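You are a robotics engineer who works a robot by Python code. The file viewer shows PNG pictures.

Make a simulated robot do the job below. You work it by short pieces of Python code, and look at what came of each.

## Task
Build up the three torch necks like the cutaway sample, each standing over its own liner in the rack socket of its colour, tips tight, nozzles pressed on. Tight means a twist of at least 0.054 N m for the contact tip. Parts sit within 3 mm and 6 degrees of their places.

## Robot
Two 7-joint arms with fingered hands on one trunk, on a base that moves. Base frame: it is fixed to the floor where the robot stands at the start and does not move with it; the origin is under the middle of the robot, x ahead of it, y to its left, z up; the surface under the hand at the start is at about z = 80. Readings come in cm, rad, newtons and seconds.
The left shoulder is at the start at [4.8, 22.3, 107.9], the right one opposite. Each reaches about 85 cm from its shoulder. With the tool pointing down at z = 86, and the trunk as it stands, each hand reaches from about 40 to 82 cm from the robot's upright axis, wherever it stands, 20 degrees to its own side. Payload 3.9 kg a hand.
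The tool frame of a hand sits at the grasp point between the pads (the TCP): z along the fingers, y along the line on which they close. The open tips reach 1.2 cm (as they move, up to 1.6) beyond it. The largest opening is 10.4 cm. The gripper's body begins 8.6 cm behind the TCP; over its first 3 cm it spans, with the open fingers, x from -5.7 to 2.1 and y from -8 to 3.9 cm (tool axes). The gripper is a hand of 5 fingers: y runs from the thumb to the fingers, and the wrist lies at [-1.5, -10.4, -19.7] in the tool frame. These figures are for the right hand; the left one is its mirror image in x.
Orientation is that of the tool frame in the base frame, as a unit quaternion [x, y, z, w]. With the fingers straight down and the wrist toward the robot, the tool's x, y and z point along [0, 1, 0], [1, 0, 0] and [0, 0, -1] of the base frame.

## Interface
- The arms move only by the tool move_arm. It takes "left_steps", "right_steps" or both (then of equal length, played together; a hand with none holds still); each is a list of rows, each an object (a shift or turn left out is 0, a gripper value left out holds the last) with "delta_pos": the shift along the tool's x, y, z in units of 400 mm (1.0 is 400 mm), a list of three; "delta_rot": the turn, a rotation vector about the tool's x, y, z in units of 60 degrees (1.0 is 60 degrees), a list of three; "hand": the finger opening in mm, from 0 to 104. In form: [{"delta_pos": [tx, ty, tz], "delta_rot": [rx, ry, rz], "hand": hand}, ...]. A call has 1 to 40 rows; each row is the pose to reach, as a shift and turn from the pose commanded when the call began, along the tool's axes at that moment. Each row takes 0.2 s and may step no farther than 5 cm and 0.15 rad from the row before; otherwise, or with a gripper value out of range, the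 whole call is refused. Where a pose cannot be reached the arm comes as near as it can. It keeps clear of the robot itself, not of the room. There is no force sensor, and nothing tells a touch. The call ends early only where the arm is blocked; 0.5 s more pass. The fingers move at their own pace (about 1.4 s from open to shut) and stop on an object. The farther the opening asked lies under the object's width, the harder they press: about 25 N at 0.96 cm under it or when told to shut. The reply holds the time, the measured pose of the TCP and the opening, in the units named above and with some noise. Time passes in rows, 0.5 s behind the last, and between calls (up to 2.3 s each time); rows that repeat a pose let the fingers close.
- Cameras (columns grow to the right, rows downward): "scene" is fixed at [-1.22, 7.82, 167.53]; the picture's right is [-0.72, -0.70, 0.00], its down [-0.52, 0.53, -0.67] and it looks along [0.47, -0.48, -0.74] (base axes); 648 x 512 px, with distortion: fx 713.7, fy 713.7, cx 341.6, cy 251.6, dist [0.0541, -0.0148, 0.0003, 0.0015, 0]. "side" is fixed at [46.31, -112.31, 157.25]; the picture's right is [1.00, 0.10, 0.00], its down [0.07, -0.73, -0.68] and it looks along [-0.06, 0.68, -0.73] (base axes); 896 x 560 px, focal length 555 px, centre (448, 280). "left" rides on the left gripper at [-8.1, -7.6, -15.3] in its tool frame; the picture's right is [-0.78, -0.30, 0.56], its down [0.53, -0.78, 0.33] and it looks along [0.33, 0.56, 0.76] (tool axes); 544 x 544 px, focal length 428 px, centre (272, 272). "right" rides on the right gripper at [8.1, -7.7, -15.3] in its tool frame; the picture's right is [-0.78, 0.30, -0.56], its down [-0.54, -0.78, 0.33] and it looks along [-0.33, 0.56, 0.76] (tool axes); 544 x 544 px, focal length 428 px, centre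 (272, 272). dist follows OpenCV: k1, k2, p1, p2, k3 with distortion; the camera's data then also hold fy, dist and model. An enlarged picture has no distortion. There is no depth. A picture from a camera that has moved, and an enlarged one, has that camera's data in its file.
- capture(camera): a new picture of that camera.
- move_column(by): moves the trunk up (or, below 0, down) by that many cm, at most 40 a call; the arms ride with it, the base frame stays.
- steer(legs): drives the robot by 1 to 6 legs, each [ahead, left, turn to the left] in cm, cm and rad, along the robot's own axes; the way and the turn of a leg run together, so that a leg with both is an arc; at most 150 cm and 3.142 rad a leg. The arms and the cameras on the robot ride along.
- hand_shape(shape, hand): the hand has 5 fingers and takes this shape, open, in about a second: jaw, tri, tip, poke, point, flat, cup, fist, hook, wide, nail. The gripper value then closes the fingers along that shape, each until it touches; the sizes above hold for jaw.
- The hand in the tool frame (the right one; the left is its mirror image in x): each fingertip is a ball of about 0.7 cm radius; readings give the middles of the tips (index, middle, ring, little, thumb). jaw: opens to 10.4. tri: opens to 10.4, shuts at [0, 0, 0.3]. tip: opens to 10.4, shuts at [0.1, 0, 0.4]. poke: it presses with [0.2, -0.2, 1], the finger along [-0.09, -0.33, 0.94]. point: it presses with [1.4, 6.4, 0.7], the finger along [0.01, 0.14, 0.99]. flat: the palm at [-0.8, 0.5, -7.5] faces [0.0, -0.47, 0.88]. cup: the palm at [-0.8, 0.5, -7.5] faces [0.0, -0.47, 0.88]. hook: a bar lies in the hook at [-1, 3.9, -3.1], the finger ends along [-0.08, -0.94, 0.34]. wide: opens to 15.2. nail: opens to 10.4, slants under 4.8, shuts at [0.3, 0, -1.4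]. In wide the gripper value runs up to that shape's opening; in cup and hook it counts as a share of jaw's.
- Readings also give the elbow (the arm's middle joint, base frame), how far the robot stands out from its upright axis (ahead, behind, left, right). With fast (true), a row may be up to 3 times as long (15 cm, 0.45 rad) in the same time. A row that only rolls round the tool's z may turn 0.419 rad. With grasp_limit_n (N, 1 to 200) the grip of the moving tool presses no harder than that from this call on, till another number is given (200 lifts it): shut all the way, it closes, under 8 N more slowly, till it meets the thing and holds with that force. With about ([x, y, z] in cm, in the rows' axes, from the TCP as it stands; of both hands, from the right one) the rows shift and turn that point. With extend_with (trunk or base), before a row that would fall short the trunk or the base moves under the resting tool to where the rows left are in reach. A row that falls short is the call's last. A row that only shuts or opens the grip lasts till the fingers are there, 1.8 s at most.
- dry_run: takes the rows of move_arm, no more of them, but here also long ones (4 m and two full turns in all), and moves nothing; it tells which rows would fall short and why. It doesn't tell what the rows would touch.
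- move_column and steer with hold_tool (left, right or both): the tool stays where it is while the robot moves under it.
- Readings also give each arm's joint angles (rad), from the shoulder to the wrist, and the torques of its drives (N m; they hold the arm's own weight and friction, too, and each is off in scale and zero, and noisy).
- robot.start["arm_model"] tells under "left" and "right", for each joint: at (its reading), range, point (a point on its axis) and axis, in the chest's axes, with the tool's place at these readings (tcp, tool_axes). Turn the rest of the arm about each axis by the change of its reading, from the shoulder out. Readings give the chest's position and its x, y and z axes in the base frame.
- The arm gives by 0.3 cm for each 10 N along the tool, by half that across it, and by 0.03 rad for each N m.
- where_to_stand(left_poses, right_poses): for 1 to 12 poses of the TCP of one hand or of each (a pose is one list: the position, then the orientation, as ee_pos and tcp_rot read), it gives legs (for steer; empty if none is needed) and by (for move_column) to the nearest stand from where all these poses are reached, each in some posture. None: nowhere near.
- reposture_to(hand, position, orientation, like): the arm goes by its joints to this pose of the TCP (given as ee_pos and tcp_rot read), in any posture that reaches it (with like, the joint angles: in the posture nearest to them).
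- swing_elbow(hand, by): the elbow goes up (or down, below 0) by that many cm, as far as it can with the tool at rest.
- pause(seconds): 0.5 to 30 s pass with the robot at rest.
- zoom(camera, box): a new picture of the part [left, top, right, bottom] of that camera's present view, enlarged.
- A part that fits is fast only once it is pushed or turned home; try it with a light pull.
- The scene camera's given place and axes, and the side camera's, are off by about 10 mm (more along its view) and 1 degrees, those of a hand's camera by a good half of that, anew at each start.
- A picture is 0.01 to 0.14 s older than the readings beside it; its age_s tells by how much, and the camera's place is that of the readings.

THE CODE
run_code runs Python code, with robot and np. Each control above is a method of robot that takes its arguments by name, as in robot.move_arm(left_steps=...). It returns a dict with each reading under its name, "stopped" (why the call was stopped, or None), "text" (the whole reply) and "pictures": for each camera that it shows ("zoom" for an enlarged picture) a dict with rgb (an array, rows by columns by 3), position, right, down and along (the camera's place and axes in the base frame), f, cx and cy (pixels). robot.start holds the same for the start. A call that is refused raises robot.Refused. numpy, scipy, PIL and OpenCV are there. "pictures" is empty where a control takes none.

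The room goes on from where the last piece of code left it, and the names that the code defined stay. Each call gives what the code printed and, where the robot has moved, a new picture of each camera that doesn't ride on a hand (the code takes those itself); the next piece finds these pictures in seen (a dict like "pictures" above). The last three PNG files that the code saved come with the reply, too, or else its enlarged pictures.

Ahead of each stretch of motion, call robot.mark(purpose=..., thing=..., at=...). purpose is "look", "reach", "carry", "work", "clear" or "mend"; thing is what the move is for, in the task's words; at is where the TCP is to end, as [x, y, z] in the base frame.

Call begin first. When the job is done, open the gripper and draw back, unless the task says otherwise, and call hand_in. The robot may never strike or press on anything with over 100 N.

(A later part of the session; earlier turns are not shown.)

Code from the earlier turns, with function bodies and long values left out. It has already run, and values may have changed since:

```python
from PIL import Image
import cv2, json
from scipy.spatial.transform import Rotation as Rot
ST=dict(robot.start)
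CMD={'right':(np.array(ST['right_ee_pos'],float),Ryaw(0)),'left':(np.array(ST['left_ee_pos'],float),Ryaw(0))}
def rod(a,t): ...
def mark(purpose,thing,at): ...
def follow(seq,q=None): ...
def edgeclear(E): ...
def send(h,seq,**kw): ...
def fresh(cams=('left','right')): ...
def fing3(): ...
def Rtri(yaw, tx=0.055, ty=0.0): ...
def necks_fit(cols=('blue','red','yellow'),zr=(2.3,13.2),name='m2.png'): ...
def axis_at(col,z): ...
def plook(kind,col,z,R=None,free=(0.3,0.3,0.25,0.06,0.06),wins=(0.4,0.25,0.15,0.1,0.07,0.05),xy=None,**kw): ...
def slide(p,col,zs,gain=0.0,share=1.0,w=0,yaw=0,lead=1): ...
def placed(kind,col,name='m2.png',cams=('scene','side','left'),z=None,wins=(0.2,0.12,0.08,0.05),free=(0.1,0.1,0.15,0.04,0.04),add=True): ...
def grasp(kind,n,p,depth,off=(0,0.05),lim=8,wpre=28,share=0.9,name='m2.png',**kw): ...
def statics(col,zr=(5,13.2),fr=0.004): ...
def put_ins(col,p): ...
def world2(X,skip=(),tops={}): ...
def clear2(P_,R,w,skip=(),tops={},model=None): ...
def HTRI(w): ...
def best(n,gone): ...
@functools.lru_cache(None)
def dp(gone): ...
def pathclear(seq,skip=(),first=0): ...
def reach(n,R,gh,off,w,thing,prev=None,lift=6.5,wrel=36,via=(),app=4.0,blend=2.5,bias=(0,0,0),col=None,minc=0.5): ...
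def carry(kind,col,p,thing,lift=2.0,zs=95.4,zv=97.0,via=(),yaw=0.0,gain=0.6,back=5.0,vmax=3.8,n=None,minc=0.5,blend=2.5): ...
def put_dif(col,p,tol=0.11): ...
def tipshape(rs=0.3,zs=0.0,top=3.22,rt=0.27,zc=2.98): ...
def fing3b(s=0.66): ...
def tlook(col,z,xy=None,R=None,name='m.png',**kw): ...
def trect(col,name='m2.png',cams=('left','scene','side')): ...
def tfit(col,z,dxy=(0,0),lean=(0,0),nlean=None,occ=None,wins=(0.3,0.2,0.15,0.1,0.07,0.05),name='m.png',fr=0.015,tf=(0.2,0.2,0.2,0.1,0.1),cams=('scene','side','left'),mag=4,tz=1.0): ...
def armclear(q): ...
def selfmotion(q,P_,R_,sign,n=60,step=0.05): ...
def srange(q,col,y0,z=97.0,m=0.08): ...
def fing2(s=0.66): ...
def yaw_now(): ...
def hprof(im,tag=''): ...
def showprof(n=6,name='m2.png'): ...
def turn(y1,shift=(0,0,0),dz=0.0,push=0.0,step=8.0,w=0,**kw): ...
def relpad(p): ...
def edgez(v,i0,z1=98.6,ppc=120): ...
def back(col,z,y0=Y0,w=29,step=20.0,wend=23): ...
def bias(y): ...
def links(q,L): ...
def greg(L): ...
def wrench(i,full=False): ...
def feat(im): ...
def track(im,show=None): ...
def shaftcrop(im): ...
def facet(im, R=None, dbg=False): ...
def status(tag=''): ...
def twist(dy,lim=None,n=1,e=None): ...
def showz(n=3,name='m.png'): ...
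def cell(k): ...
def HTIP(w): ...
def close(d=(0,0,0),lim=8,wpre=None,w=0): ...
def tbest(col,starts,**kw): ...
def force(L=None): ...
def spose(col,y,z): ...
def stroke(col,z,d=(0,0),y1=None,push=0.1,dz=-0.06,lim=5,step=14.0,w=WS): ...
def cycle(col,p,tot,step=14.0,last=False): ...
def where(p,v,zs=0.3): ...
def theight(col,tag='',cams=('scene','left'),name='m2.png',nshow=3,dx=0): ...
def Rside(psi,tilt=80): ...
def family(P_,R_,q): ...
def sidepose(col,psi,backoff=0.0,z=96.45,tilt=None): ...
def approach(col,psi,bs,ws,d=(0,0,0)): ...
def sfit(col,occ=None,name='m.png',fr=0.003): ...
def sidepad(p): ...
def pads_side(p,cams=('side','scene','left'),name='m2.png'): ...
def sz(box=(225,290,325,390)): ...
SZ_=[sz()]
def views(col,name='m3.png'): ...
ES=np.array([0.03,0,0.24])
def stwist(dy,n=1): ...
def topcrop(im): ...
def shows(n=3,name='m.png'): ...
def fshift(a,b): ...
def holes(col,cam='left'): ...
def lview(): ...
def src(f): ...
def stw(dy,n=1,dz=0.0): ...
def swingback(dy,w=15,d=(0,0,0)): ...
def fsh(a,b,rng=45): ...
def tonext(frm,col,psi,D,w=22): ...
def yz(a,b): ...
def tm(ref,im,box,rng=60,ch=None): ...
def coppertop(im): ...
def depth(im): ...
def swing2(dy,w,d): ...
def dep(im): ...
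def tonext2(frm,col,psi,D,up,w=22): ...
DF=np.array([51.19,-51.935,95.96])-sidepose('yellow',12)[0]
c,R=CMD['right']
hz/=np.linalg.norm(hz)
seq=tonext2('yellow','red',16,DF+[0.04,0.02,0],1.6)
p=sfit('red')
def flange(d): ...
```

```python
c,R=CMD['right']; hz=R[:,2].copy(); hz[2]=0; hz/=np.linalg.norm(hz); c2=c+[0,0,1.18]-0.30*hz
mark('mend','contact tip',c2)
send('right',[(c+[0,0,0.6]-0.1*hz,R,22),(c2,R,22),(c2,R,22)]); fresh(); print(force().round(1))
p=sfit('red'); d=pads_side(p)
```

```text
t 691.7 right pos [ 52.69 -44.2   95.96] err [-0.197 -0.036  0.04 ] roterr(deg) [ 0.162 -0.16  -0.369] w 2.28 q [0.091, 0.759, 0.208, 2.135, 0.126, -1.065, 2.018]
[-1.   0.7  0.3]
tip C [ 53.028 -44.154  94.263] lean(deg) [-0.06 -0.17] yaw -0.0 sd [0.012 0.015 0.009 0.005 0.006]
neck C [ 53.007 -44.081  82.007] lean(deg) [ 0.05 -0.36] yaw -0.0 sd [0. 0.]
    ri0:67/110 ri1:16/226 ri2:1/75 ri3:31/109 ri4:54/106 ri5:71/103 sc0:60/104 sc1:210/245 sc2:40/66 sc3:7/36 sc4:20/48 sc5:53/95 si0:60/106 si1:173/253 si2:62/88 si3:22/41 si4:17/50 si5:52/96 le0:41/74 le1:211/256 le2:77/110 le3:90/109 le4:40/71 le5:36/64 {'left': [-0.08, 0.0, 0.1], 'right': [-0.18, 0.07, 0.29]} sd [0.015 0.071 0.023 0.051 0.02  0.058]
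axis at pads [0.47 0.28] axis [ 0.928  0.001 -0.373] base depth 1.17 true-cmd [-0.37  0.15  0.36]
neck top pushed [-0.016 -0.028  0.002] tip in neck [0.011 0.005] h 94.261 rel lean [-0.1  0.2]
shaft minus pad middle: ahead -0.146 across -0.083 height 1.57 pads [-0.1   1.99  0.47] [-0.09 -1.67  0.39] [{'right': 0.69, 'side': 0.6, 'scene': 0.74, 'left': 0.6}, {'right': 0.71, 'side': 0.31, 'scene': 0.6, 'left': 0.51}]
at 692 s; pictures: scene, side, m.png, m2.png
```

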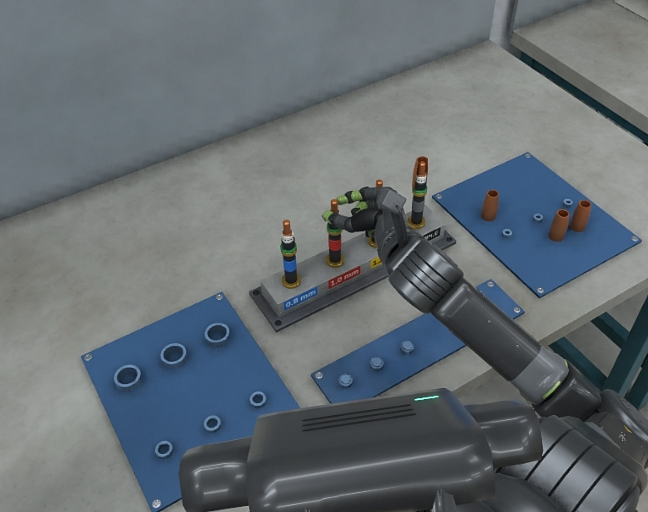

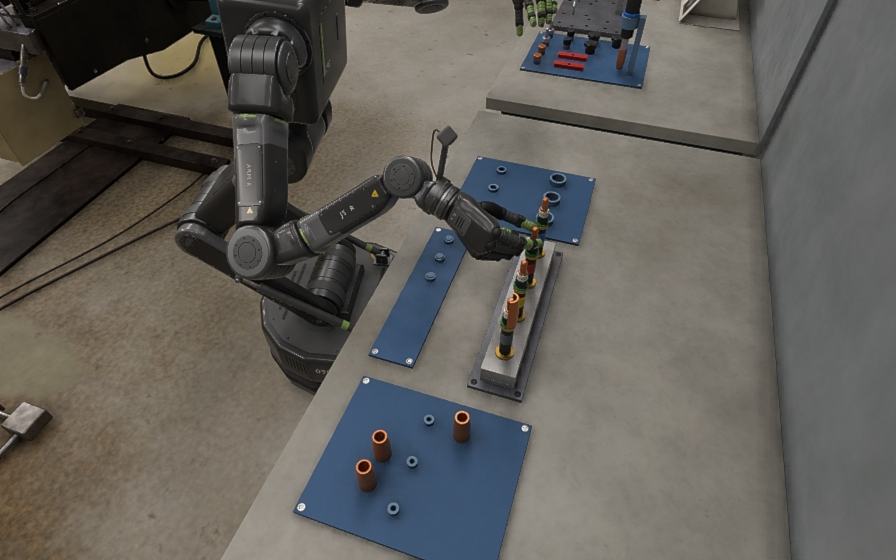

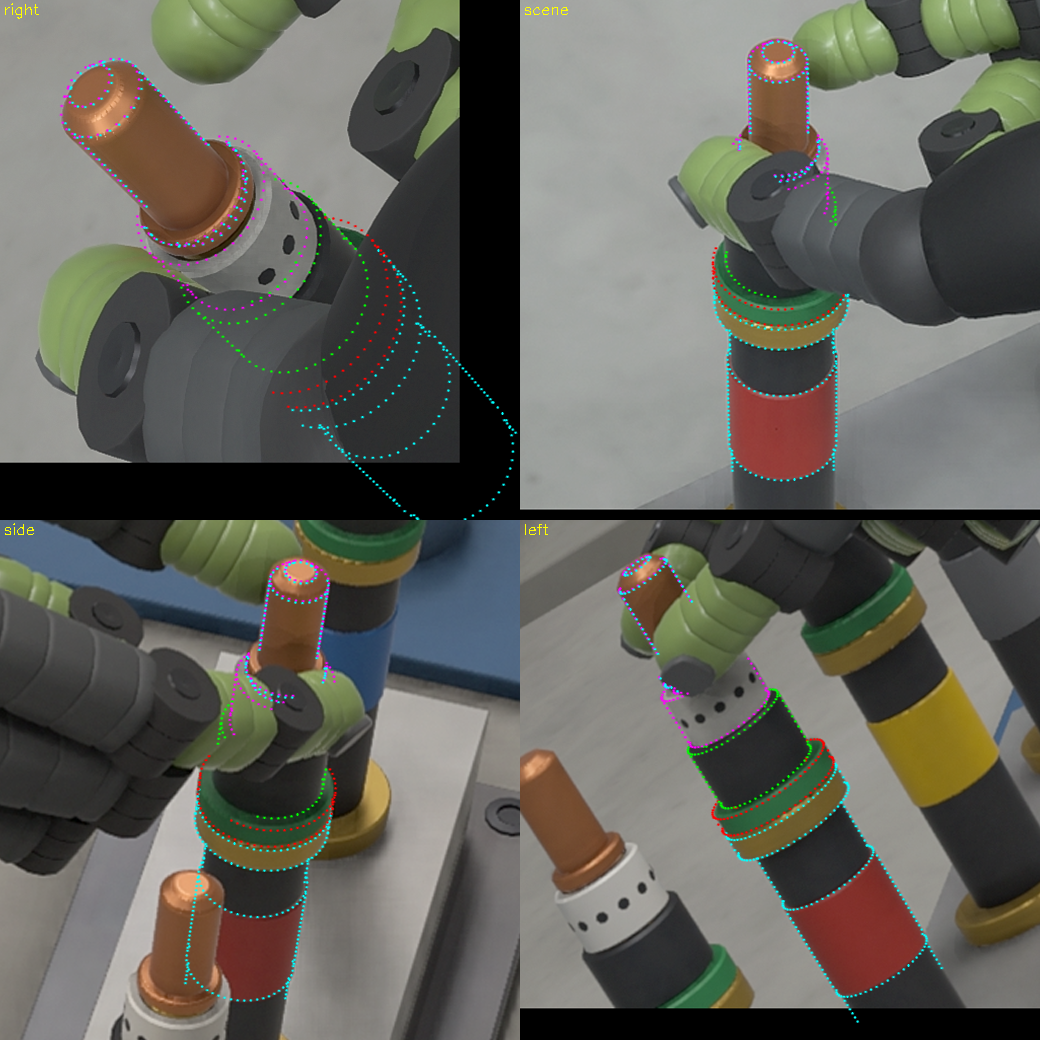

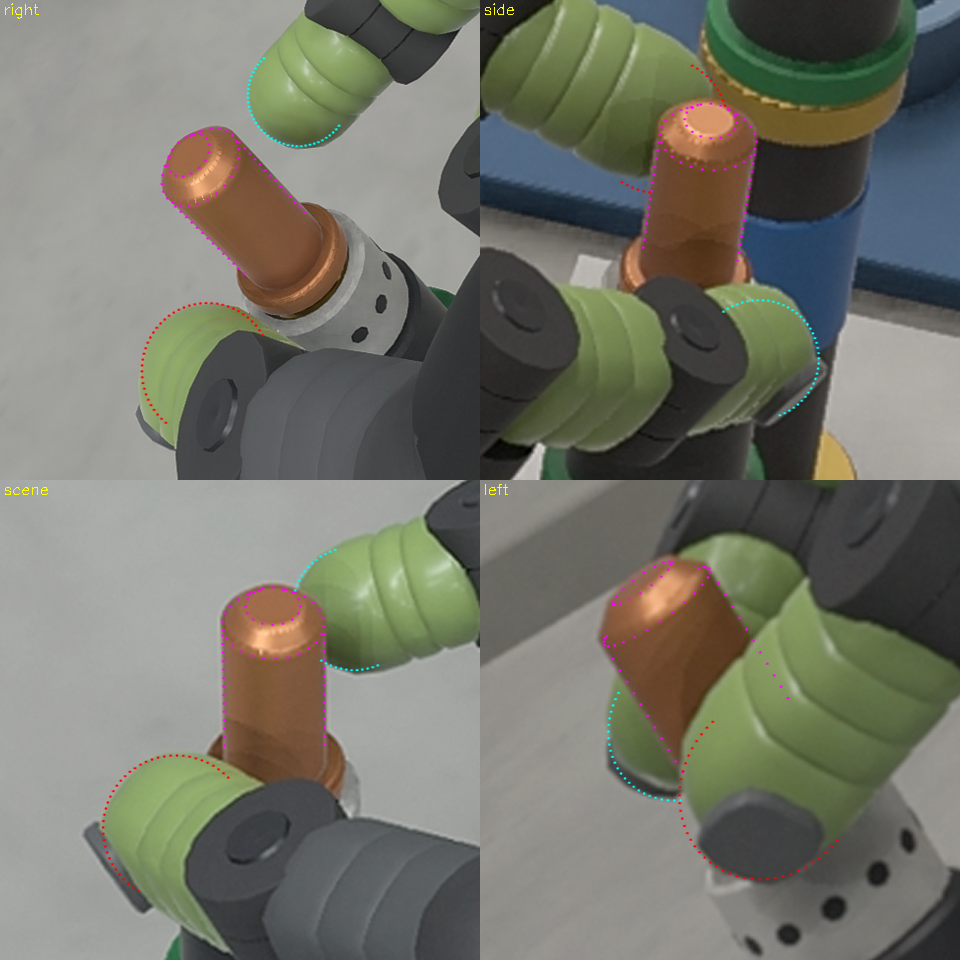

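```python
c,R=CMD['right']; hz=R[:,2].copy(); hz[2]=0; hz/=np.linalg.norm(hz)
mark('work','contact tip',c+[0,0,-1.1])
close((0,0,0),25); SZ_.append(sz()); r_=dep(SZ_[-1]); print(force().round(1),r_)
if 0.25<r_['d']<0.42:
    send('right',[(c+[0,0,-0.55],R,0),(c+[0,0,-1.1]+0.08*hz,R,0)]); fresh(); SZ_.append(sz()); print(force().round(1),dep(SZ_[-1]),ST['right_fingertips'][0],ST['right_fingertips'][4])
shows(2)
```

```text
t 693.4 right pos [ 52.74 -44.15  95.95] err [-0.147  0.014  0.03 ] roterr(deg) [ 0.162 -0.16  -0.369] w 0.4 q [0.091, 0.759, 0.208, 2.135, 0.126, -1.065, 2.018]
[[0.15, 0.91, 0.36], [-0.9, -0.38, -5.24], [-2.45, -0.66, -6.01], [-3.62, -0.67, -6.56], [-0.02, -0.94, 0.13]]
[-1.3  0.9  0.1] {'d': 0.366, 'h': -2.74, 'idx': [-1.0, 14.0], 'th': [0.0, 11.0], 'wd': 125, 'q': (0.88, 0.93)}
t 694.3 right pos [ 52.6  -44.14  95.71] err [-0.364  0.002  0.89 ] roterr(deg) [-0.088 -1.125 -0.223] w 0.4 q [0.075, 0.759, 0.201, 2.124, 0.099, -1.028, 2.039]
[ 4.6 -2.4 11.9] {'d': 0.387, 'h': -2.6, 'idx': [-5.0, 12.0], 'th': [-14.0, 1.0], 'wd': 125, 'q': (0.93, 0.81)} [0.15, 0.91, 0.36] [0.22, -0.93, 0.21]
shaft shift px -35 -30 0.9
shaft shift px -53 -47 0.89
at 694 s; pictures: scene, side, m.png
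```

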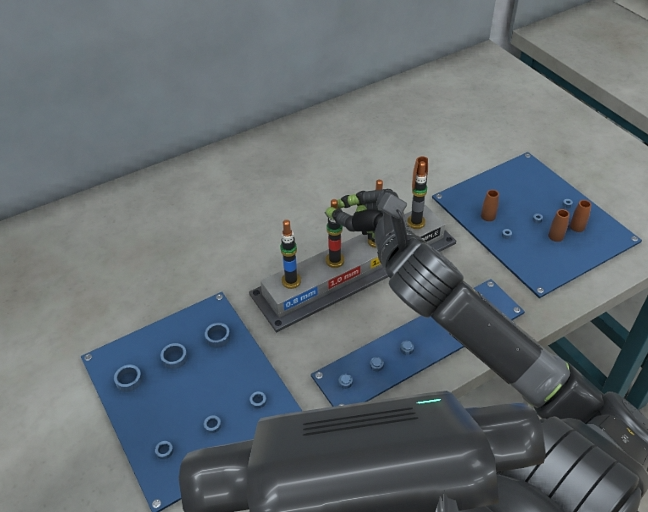

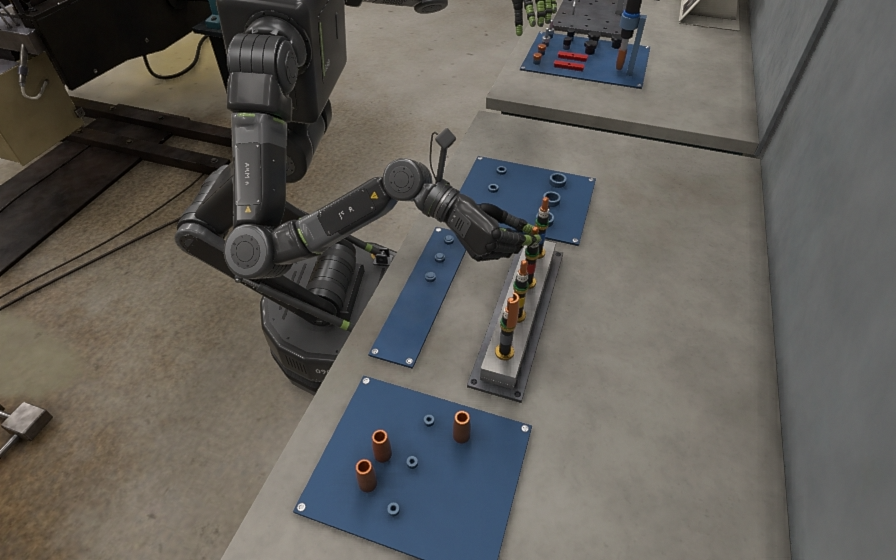

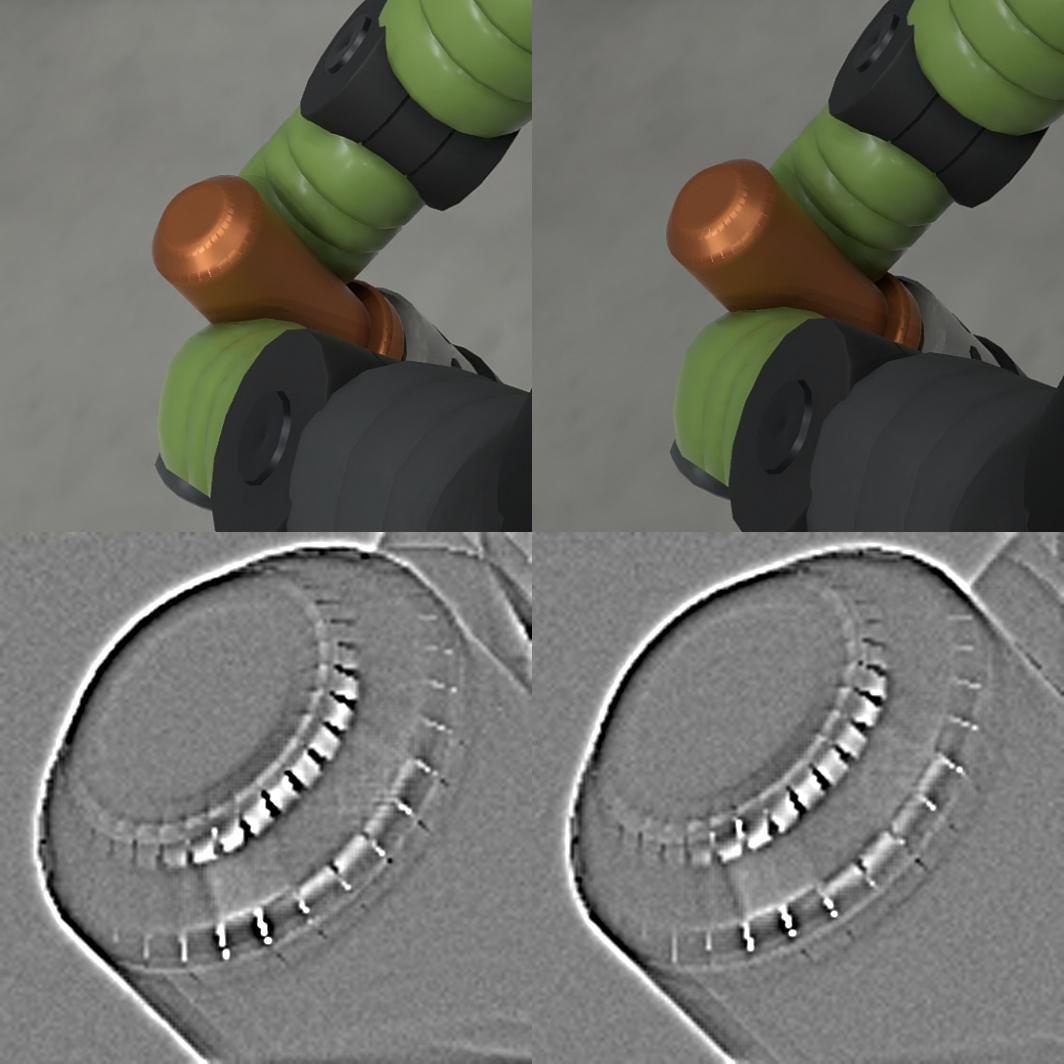

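```python
def strokes(n,lo=0.27,hi=0.48,step=8):
    for k in range(n):
        if not lo<dep(SZ_[-1])['d']<hi or edgeclear(np.array(ST['right_elbow']))<5.5 or ST['right_joint angles'][5]<-1.9: print('stop'); break
        stw(step,1); SZ_.append(sz()); print(dep(SZ_[-1]),round(edgeclear(np.array(ST['right_elbow'])),1))
def shown(n,name='m.png'):
    Image.fromarray(np.vstack([np.hstack([cv2.resize(s_,(400,400)) for s_ in SZ_[-n:]]),np.hstack([cv2.resize(topcrop(s_),(400,400),interpolation=cv2.INTER_AREA) for s_ in SZ_[-n:]])])).save(name)
strokes(2); shows(3)
```

```text
t 694.9 right pos [ 52.67 -44.07  95.7 ] err [-0.287  0.041  0.88 ] roterr(deg) [-0.345 -0.71   0.169] w 0.39 q [0.154, 0.674, 0.134, 2.145, -0.072, -1.182, 2.079]
psi 7.99 [0.18, 0.89, 0.38] [0.22, -0.93, 0.21] F [ 3.  -1.6 11.8]
{'d': 0.465, 'h': -2.6, 'idx': [-5.0, 11.0], 'th': [-12.0, -2.0], 'wd': 125, 'q': (0.93, 0.81)} 13.9
t 695.5 right pos [ 52.72 -44.02  95.68] err [-0.235  0.058  0.86 ] roterr(deg) [-0.256 -1.224  0.38 ] w 0.39 q [0.23, 0.585, 0.065, 2.143, -0.253, -1.316, 2.115]
psi 0.28 [0.18, 0.89, 0.38] [0.22, -0.93, 0.21] F [ 3.3 -1.1 11.8]
{'d': 0.512, 'h': -2.6, 'idx': [-6.0, 11.0], 'th': [-9.0, -5.0], 'wd': 126, 'q': (0.91, 0.8)} 12.3
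shaft shift px -53 -47 0.89
shaft shift px -47 -52 0.89
shaft shift px -43 -56 0.87
at 696 s; pictures: scene, side, m.png
```

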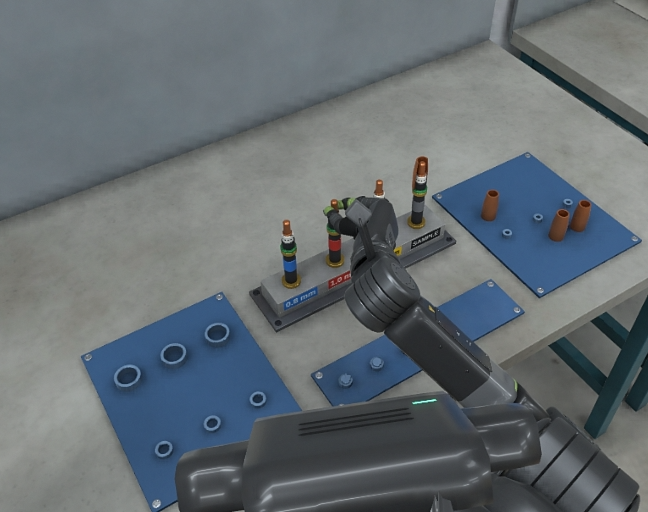

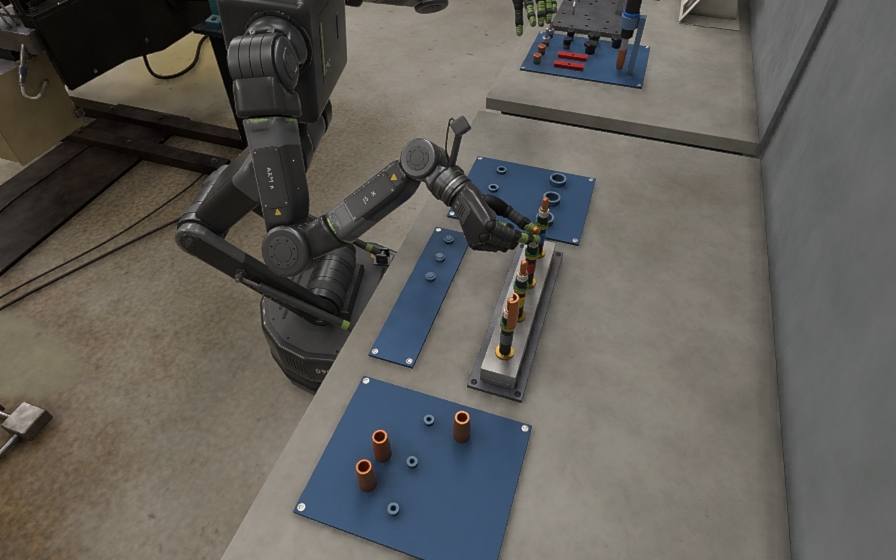

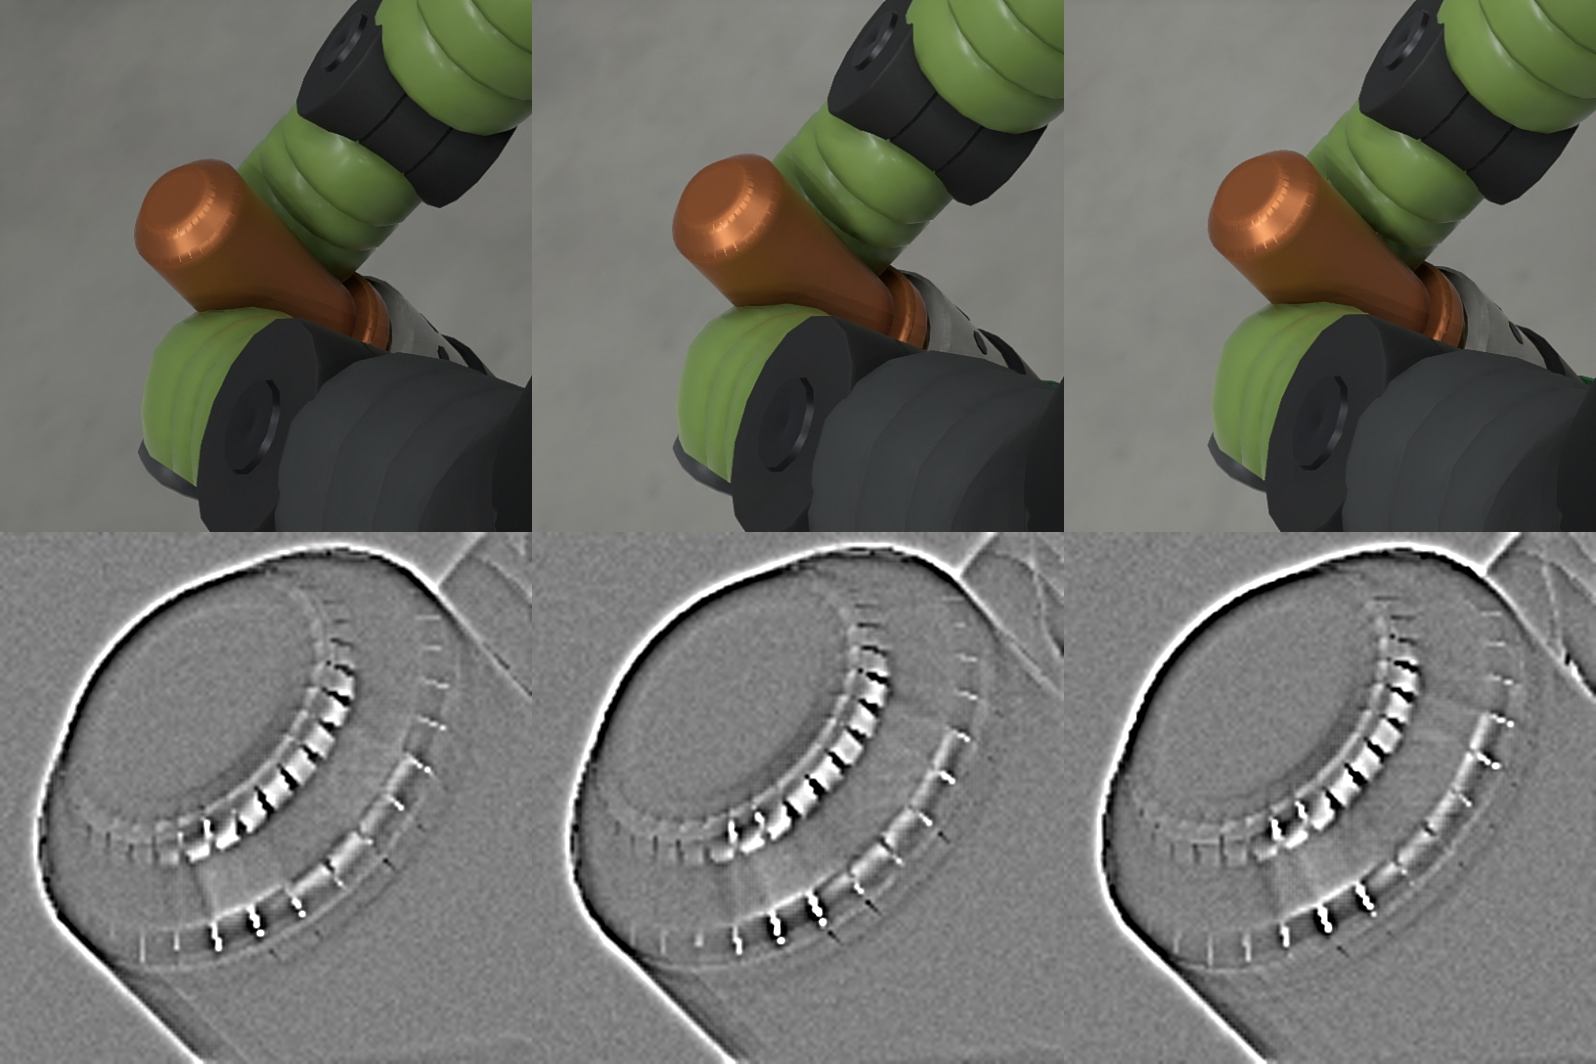

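```python
def stw2(dy,fw=0.0,dz=0.0):
    c,R=CMD['right']; hz=R[:,2].copy(); hz[2]=0; hz/=np.linalg.norm(hz); A=c+R@ES; R_=rod([0,0,1],np.radians(-dy))@R
    send('right',[(A-R_@ES+fw*hz+[0,0,dz],R_,0)]); fresh(); Rt_=Rot.from_quat(ST['right_tcp_rot']).as_matrix(); SZ_.append(sz())
    print('psi',round(np.degrees(np.arctan2(Rt_[1,2],Rt_[0,2])),2),'F',force().round(1),dep(SZ_[-1]),round(edgeclear(np.array(ST['right_elbow'])),1))
stw2(7,-0.15)
if dep(SZ_[-1])['d']<0.55: stw2(7,-0.05)
shows(3)
```

```text
t 696.2 right pos [ 52.69 -44.05  95.72] err [-0.117 -0.001  0.9  ] roterr(deg) [-0.163 -1.184  0.164] w 0.36 q [0.295, 0.524, -0.003, 2.128, -0.405, -1.435, 2.155]
psi -6.84 F [ 3.5 -0.3 12.4] {'d': 0.432, 'h': -2.54, 'idx': [-7.0, 9.0], 'th': [-8.0, -6.0], 'wd': 125, 'q': (0.9, 0.79)} 10.3
t 697.1 right pos [ 52.54 -43.86  95.64] err [-0.222  0.155  0.82 ] roterr(deg) [-0.348 -1.355  0.294] w 0.39 q [0.356, 0.459, -0.063, 2.089, -0.553, -1.531, 2.183]
psi -13.71 F [ 4.4 -0.9 12.6] {'d': 0.409, 'h': -2.48, 'idx': [-11.0, 6.0], 'th': [-6.0, -7.0], 'wd': 125, 'q': (0.91, 0.76)} 8.8
shaft shift px -43 -56 0.87
shaft shift px -53 -57 0.86
shaft shift px -60 -61 0.84
at 697 s; pictures: scene, side, m.png
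```

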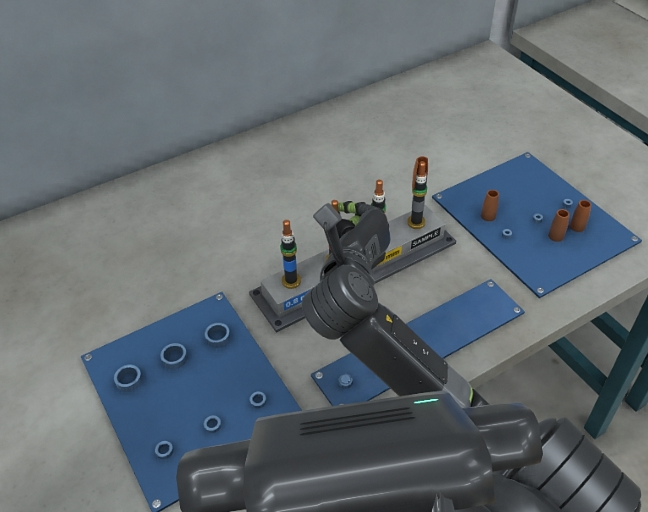

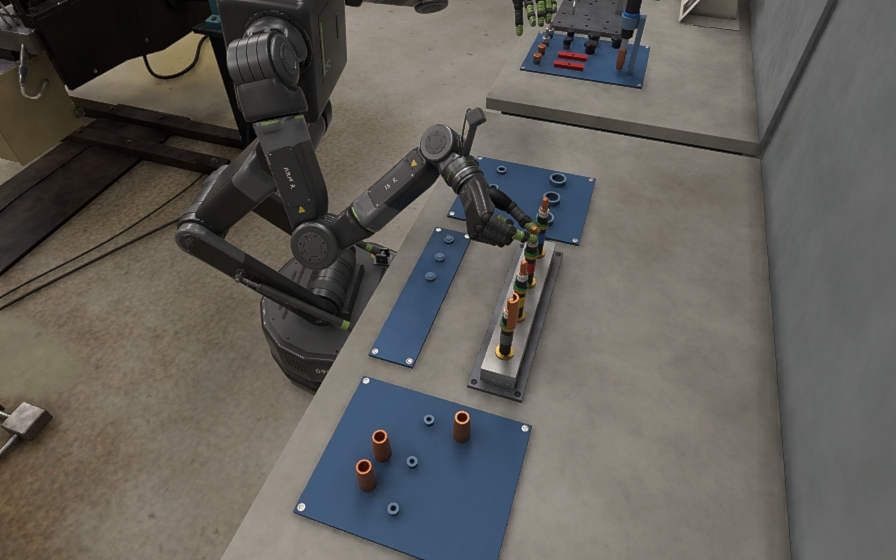

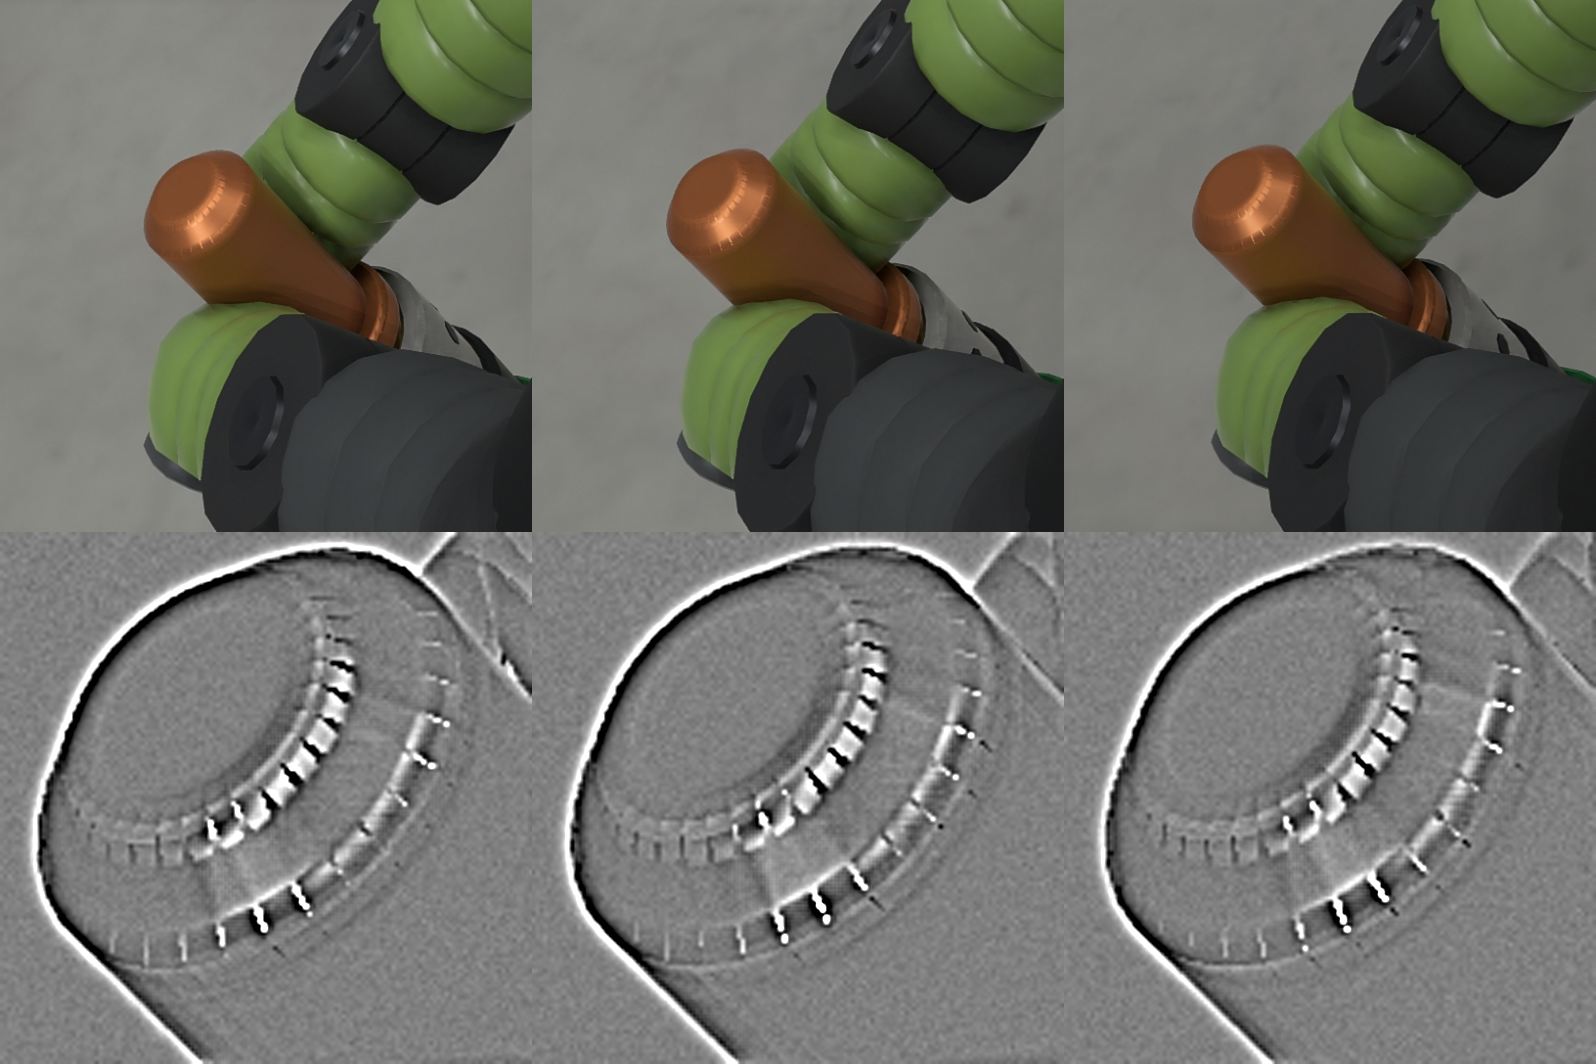

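```python
c,R=CMD['right']
DR2=np.array([52.887,-44.164,95.92])-sidepose('red',16)[0]; print(DR2,DF)
seq=tonext2('red','blue',20,DR2+[-0.02,0.0,0.02],1.05)
mark('reach','contact tip',seq[-1][0])
send('right',seq); fresh(); print(ST['right_elbow'])
p=sfit('blue'); d=pads_side(p)
c,R=CMD['right']; A=c+R@ES
tw=[(A-rod([0,0,1],np.radians(-a))@R@ES,rod([0,0,1],np.radians(-a))@R) for a in (8,16,24,32,40)]
print([(q.round(2).tolist(),round(float(edgeclear(E)),1)) for q,E in follow(tw)])
```

```text
[ 0.106  0.056 -0.576] [ 0.144  0.058 -0.536]
[(0.03, 'red', 9), (0.03, 'red', 9), (0.48, 'red', 9), (1.88, 'red', 0), (2.05, 'red', 0), (1.82, 'red', 0), (1.98, 'red', 0), (2.01, 'red', 1), (1.9, 'red', 1), (1.22, 'blue', 9), (0.35, 'blue', 9), (0.12, 'blue', 9)]
[(8.21, 'yellow', 2), (8.27, 'yellow', 13), (8.2, 'yellow', 13)] (1.3, 'red', 2)
[ 0.23  0.63  0.04  2.17  0.03 -1.15  1.96] 8.379189724793212
t 701.0 right pos [ 54.31 -36.52  95.95] err [-0.275 -0.143  0.01 ] roterr(deg) [0.169 0.068 0.139] w 2.35 q [0.227, 0.628, 0.04, 2.183, 0.031, -1.162, 1.96]
[9.18, -41.72, 85.59]
tip C [ 54.743 -36.357  94.284] lean(deg) [ 0.31 -0.17] yaw 0.0 sd [0.013 0.013 0.009 0.006 0.006]
neck C [ 54.717 -36.283  82.006] lean(deg) [ 0.2  -0.39] yaw 0.0 sd [0. 0.]
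    ri0:82/111 ri1:18/221 ri2:6/70 ri3:23/74 ri4:68/94 ri5:94/106 sc0:78/107 sc1:195/225 sc2:47/58 sc3:17/34 sc4:18/49 sc5:59/100 si0:46/97 si1:139/253 si2:67/105 si3:42/61 si4:14/43 si5:37/88 le0:59/81 le1:199/256 le2:88/107 le3:98/110 le4:59/72 le5:45/65 {'left': [-0.05, -0.0, 0.1], 'right': [0.28, 0.02, -0.13]} sd [0.018 0.067 0.024 0.046 0.014 0.05 ]
axis at pads [-0.63 -0.08] axis [ 0.929  0.001 -0.371] base depth 0.63 true-cmd [ 0.15 -0.08 -0.06]
neck top pushed [ 0.002 -0.034  0.001] tip in neck [-0.017  0.01 ] h 94.283 rel lean [0.1 0.2]
shaft minus pad middle: ahead -0.077 across -0.116 height 1.58 pads [-0.03  1.94  0.35] [-0.09 -1.65  0.32] [{'right': 0.74, 'side': 0.59, 'scene': 0.72, 'left': 0.67}, {'right': 0.66, 'side': 0.27, 'scene': 0.4, 'left': 0.49}]
[([0.29, 0.53, -0.03, 2.18, -0.17, -1.29, 2.01], 10.5), ([0.34, 0.45, -0.1, 2.17, -0.36, -1.41, 2.06], 9.1), ([0.4, 0.37, -0.16, 2.12, -0.54, -1.52, 2.1], 7.7), ([0.46, 0.31, -0.22, 2.06, -0.7, -1.62, 2.14], 6.3), ([0.52, 0.24, -0.26, 1.98, -0.84, -1.71, 2.18], 5.0)]
at 701 s; pictures: scene, side, m.png, m2.png
```

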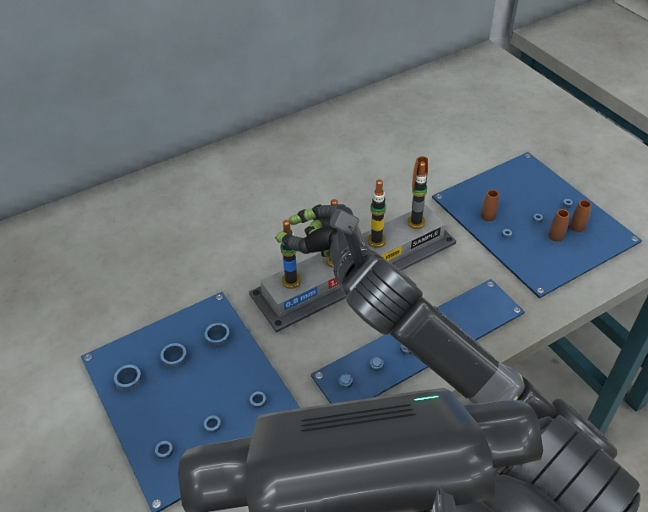

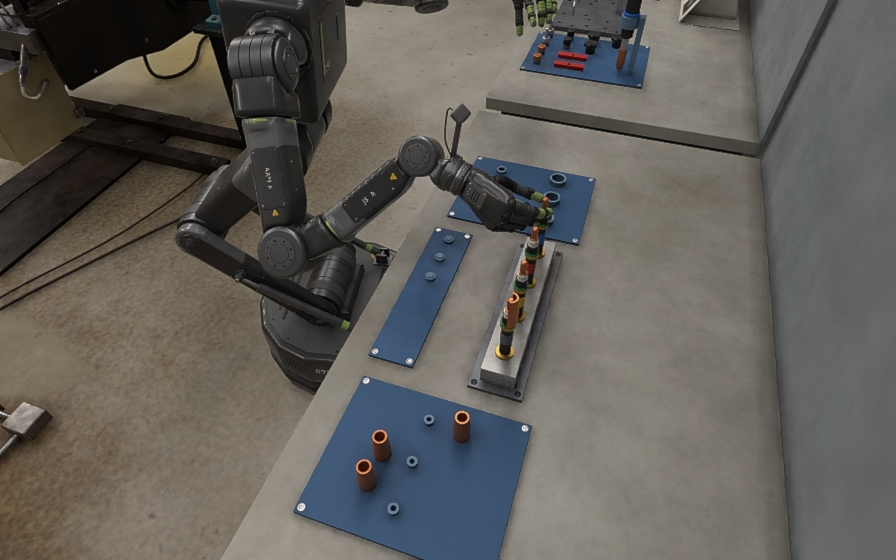

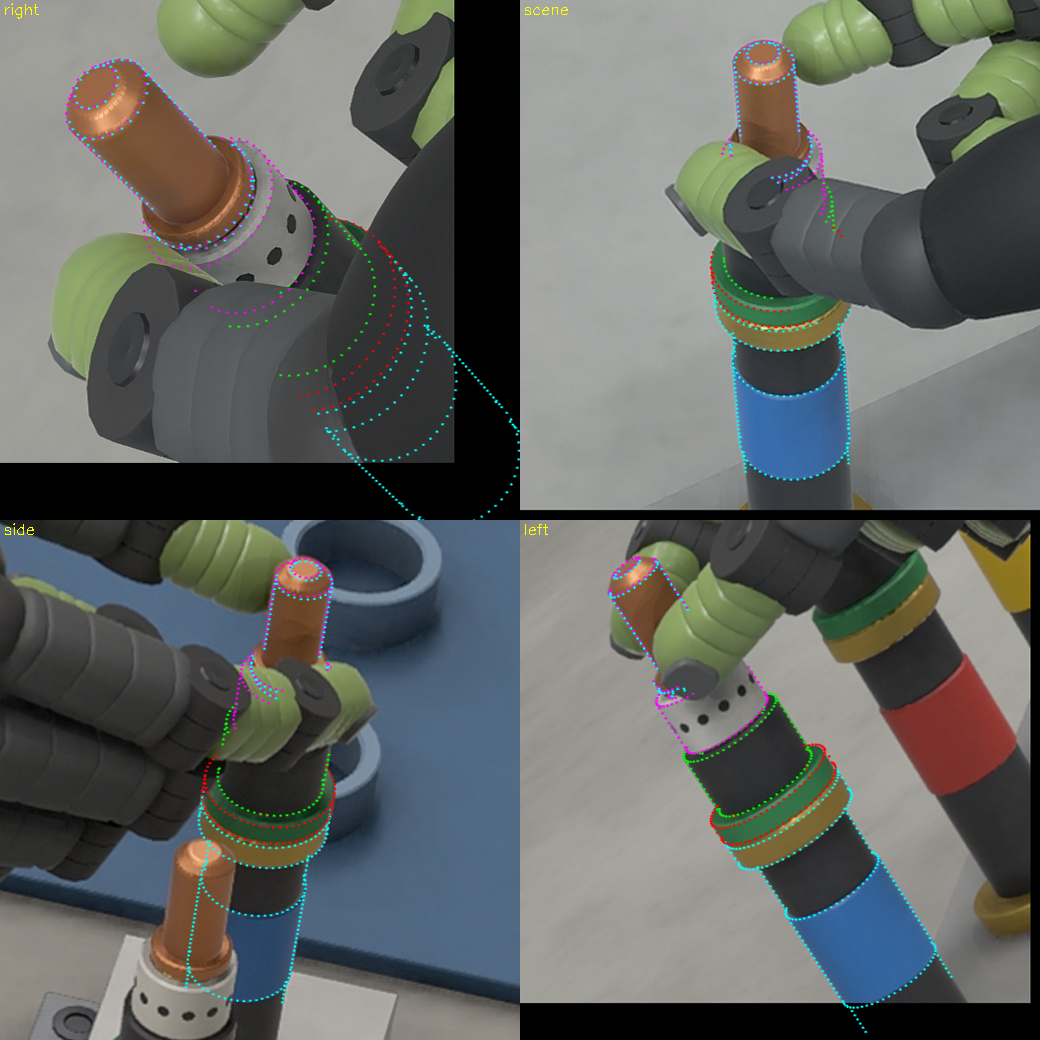

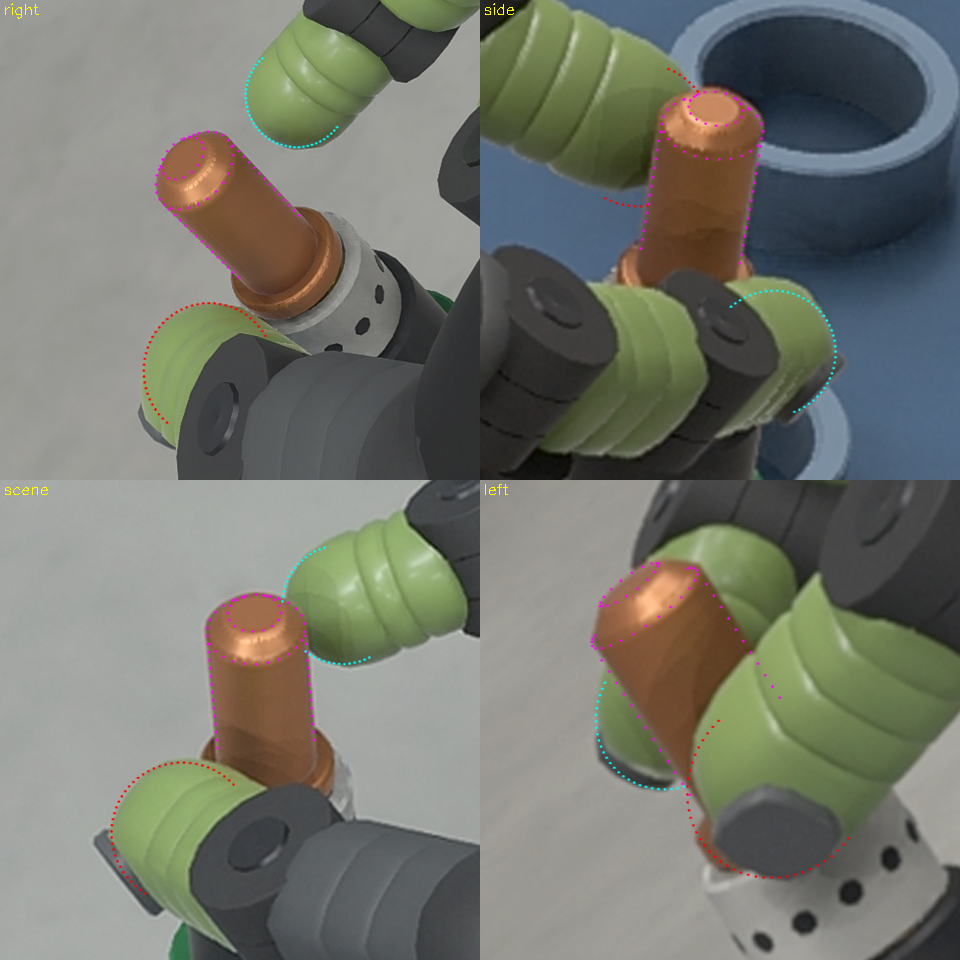

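```python
c,R=CMD['right']; hz=R[:,2].copy(); hz[2]=0; hz/=np.linalg.norm(hz)
mark('work','contact tip',c+[0,0,-1.1])
close(0.06*hz-0.06*R[:,1],25,wpre=18); SZ_.append(sz()); r_=dep(SZ_[-1]); print(force().round(1),r_)
c,R=CMD['right']
if 0.25<r_['d']<0.42:
    send('right',[(c+[0,0,-0.55],R,0),(c+[0,0,-1.1]+0.10*hz,R,0)]); fresh(); SZ_.append(sz()); print(force().round(1),dep(SZ_[-1]),ST['right_fingertips'][0],ST['right_fingertips'][4])
    Rt_=Rot.from_quat(ST['right_tcp_rot']).as_matrix(); print('psi',np.degrees(np.arctan2(Rt_[1,2],Rt_[0,2])))
    strokes(2)
shows(3)
```

```text
t 702.3 right pos [ 54.45 -36.34  95.84] err [-0.171 -0.04  -0.1  ] roterr(deg) [ 0.091 -0.042  0.064] w 1.24 q [0.23, 0.625, 0.037, 2.183, 0.028, -1.164, 1.962]
[[0.21, 0.87, 0.16], [-0.83, -0.3, -5.47], [-2.46, -0.72, -6.19], [-3.58, -0.72, -6.84], [0.12, -1.04, 0.05]]
[ 0.1  0.3 -0.7] {'d': 0.223, 'h': -2.68, 'idx': [7.0, -9.0], 'th': [-3.0, 33.0], 'wd': 125, 'q': (0.83, 0.66)}
shaft shift px -53 -57 0.86
shaft shift px -60 -61 0.84
shaft shift px -46 -27 0.9
at 702 s; pictures: scene, side, m.png
```

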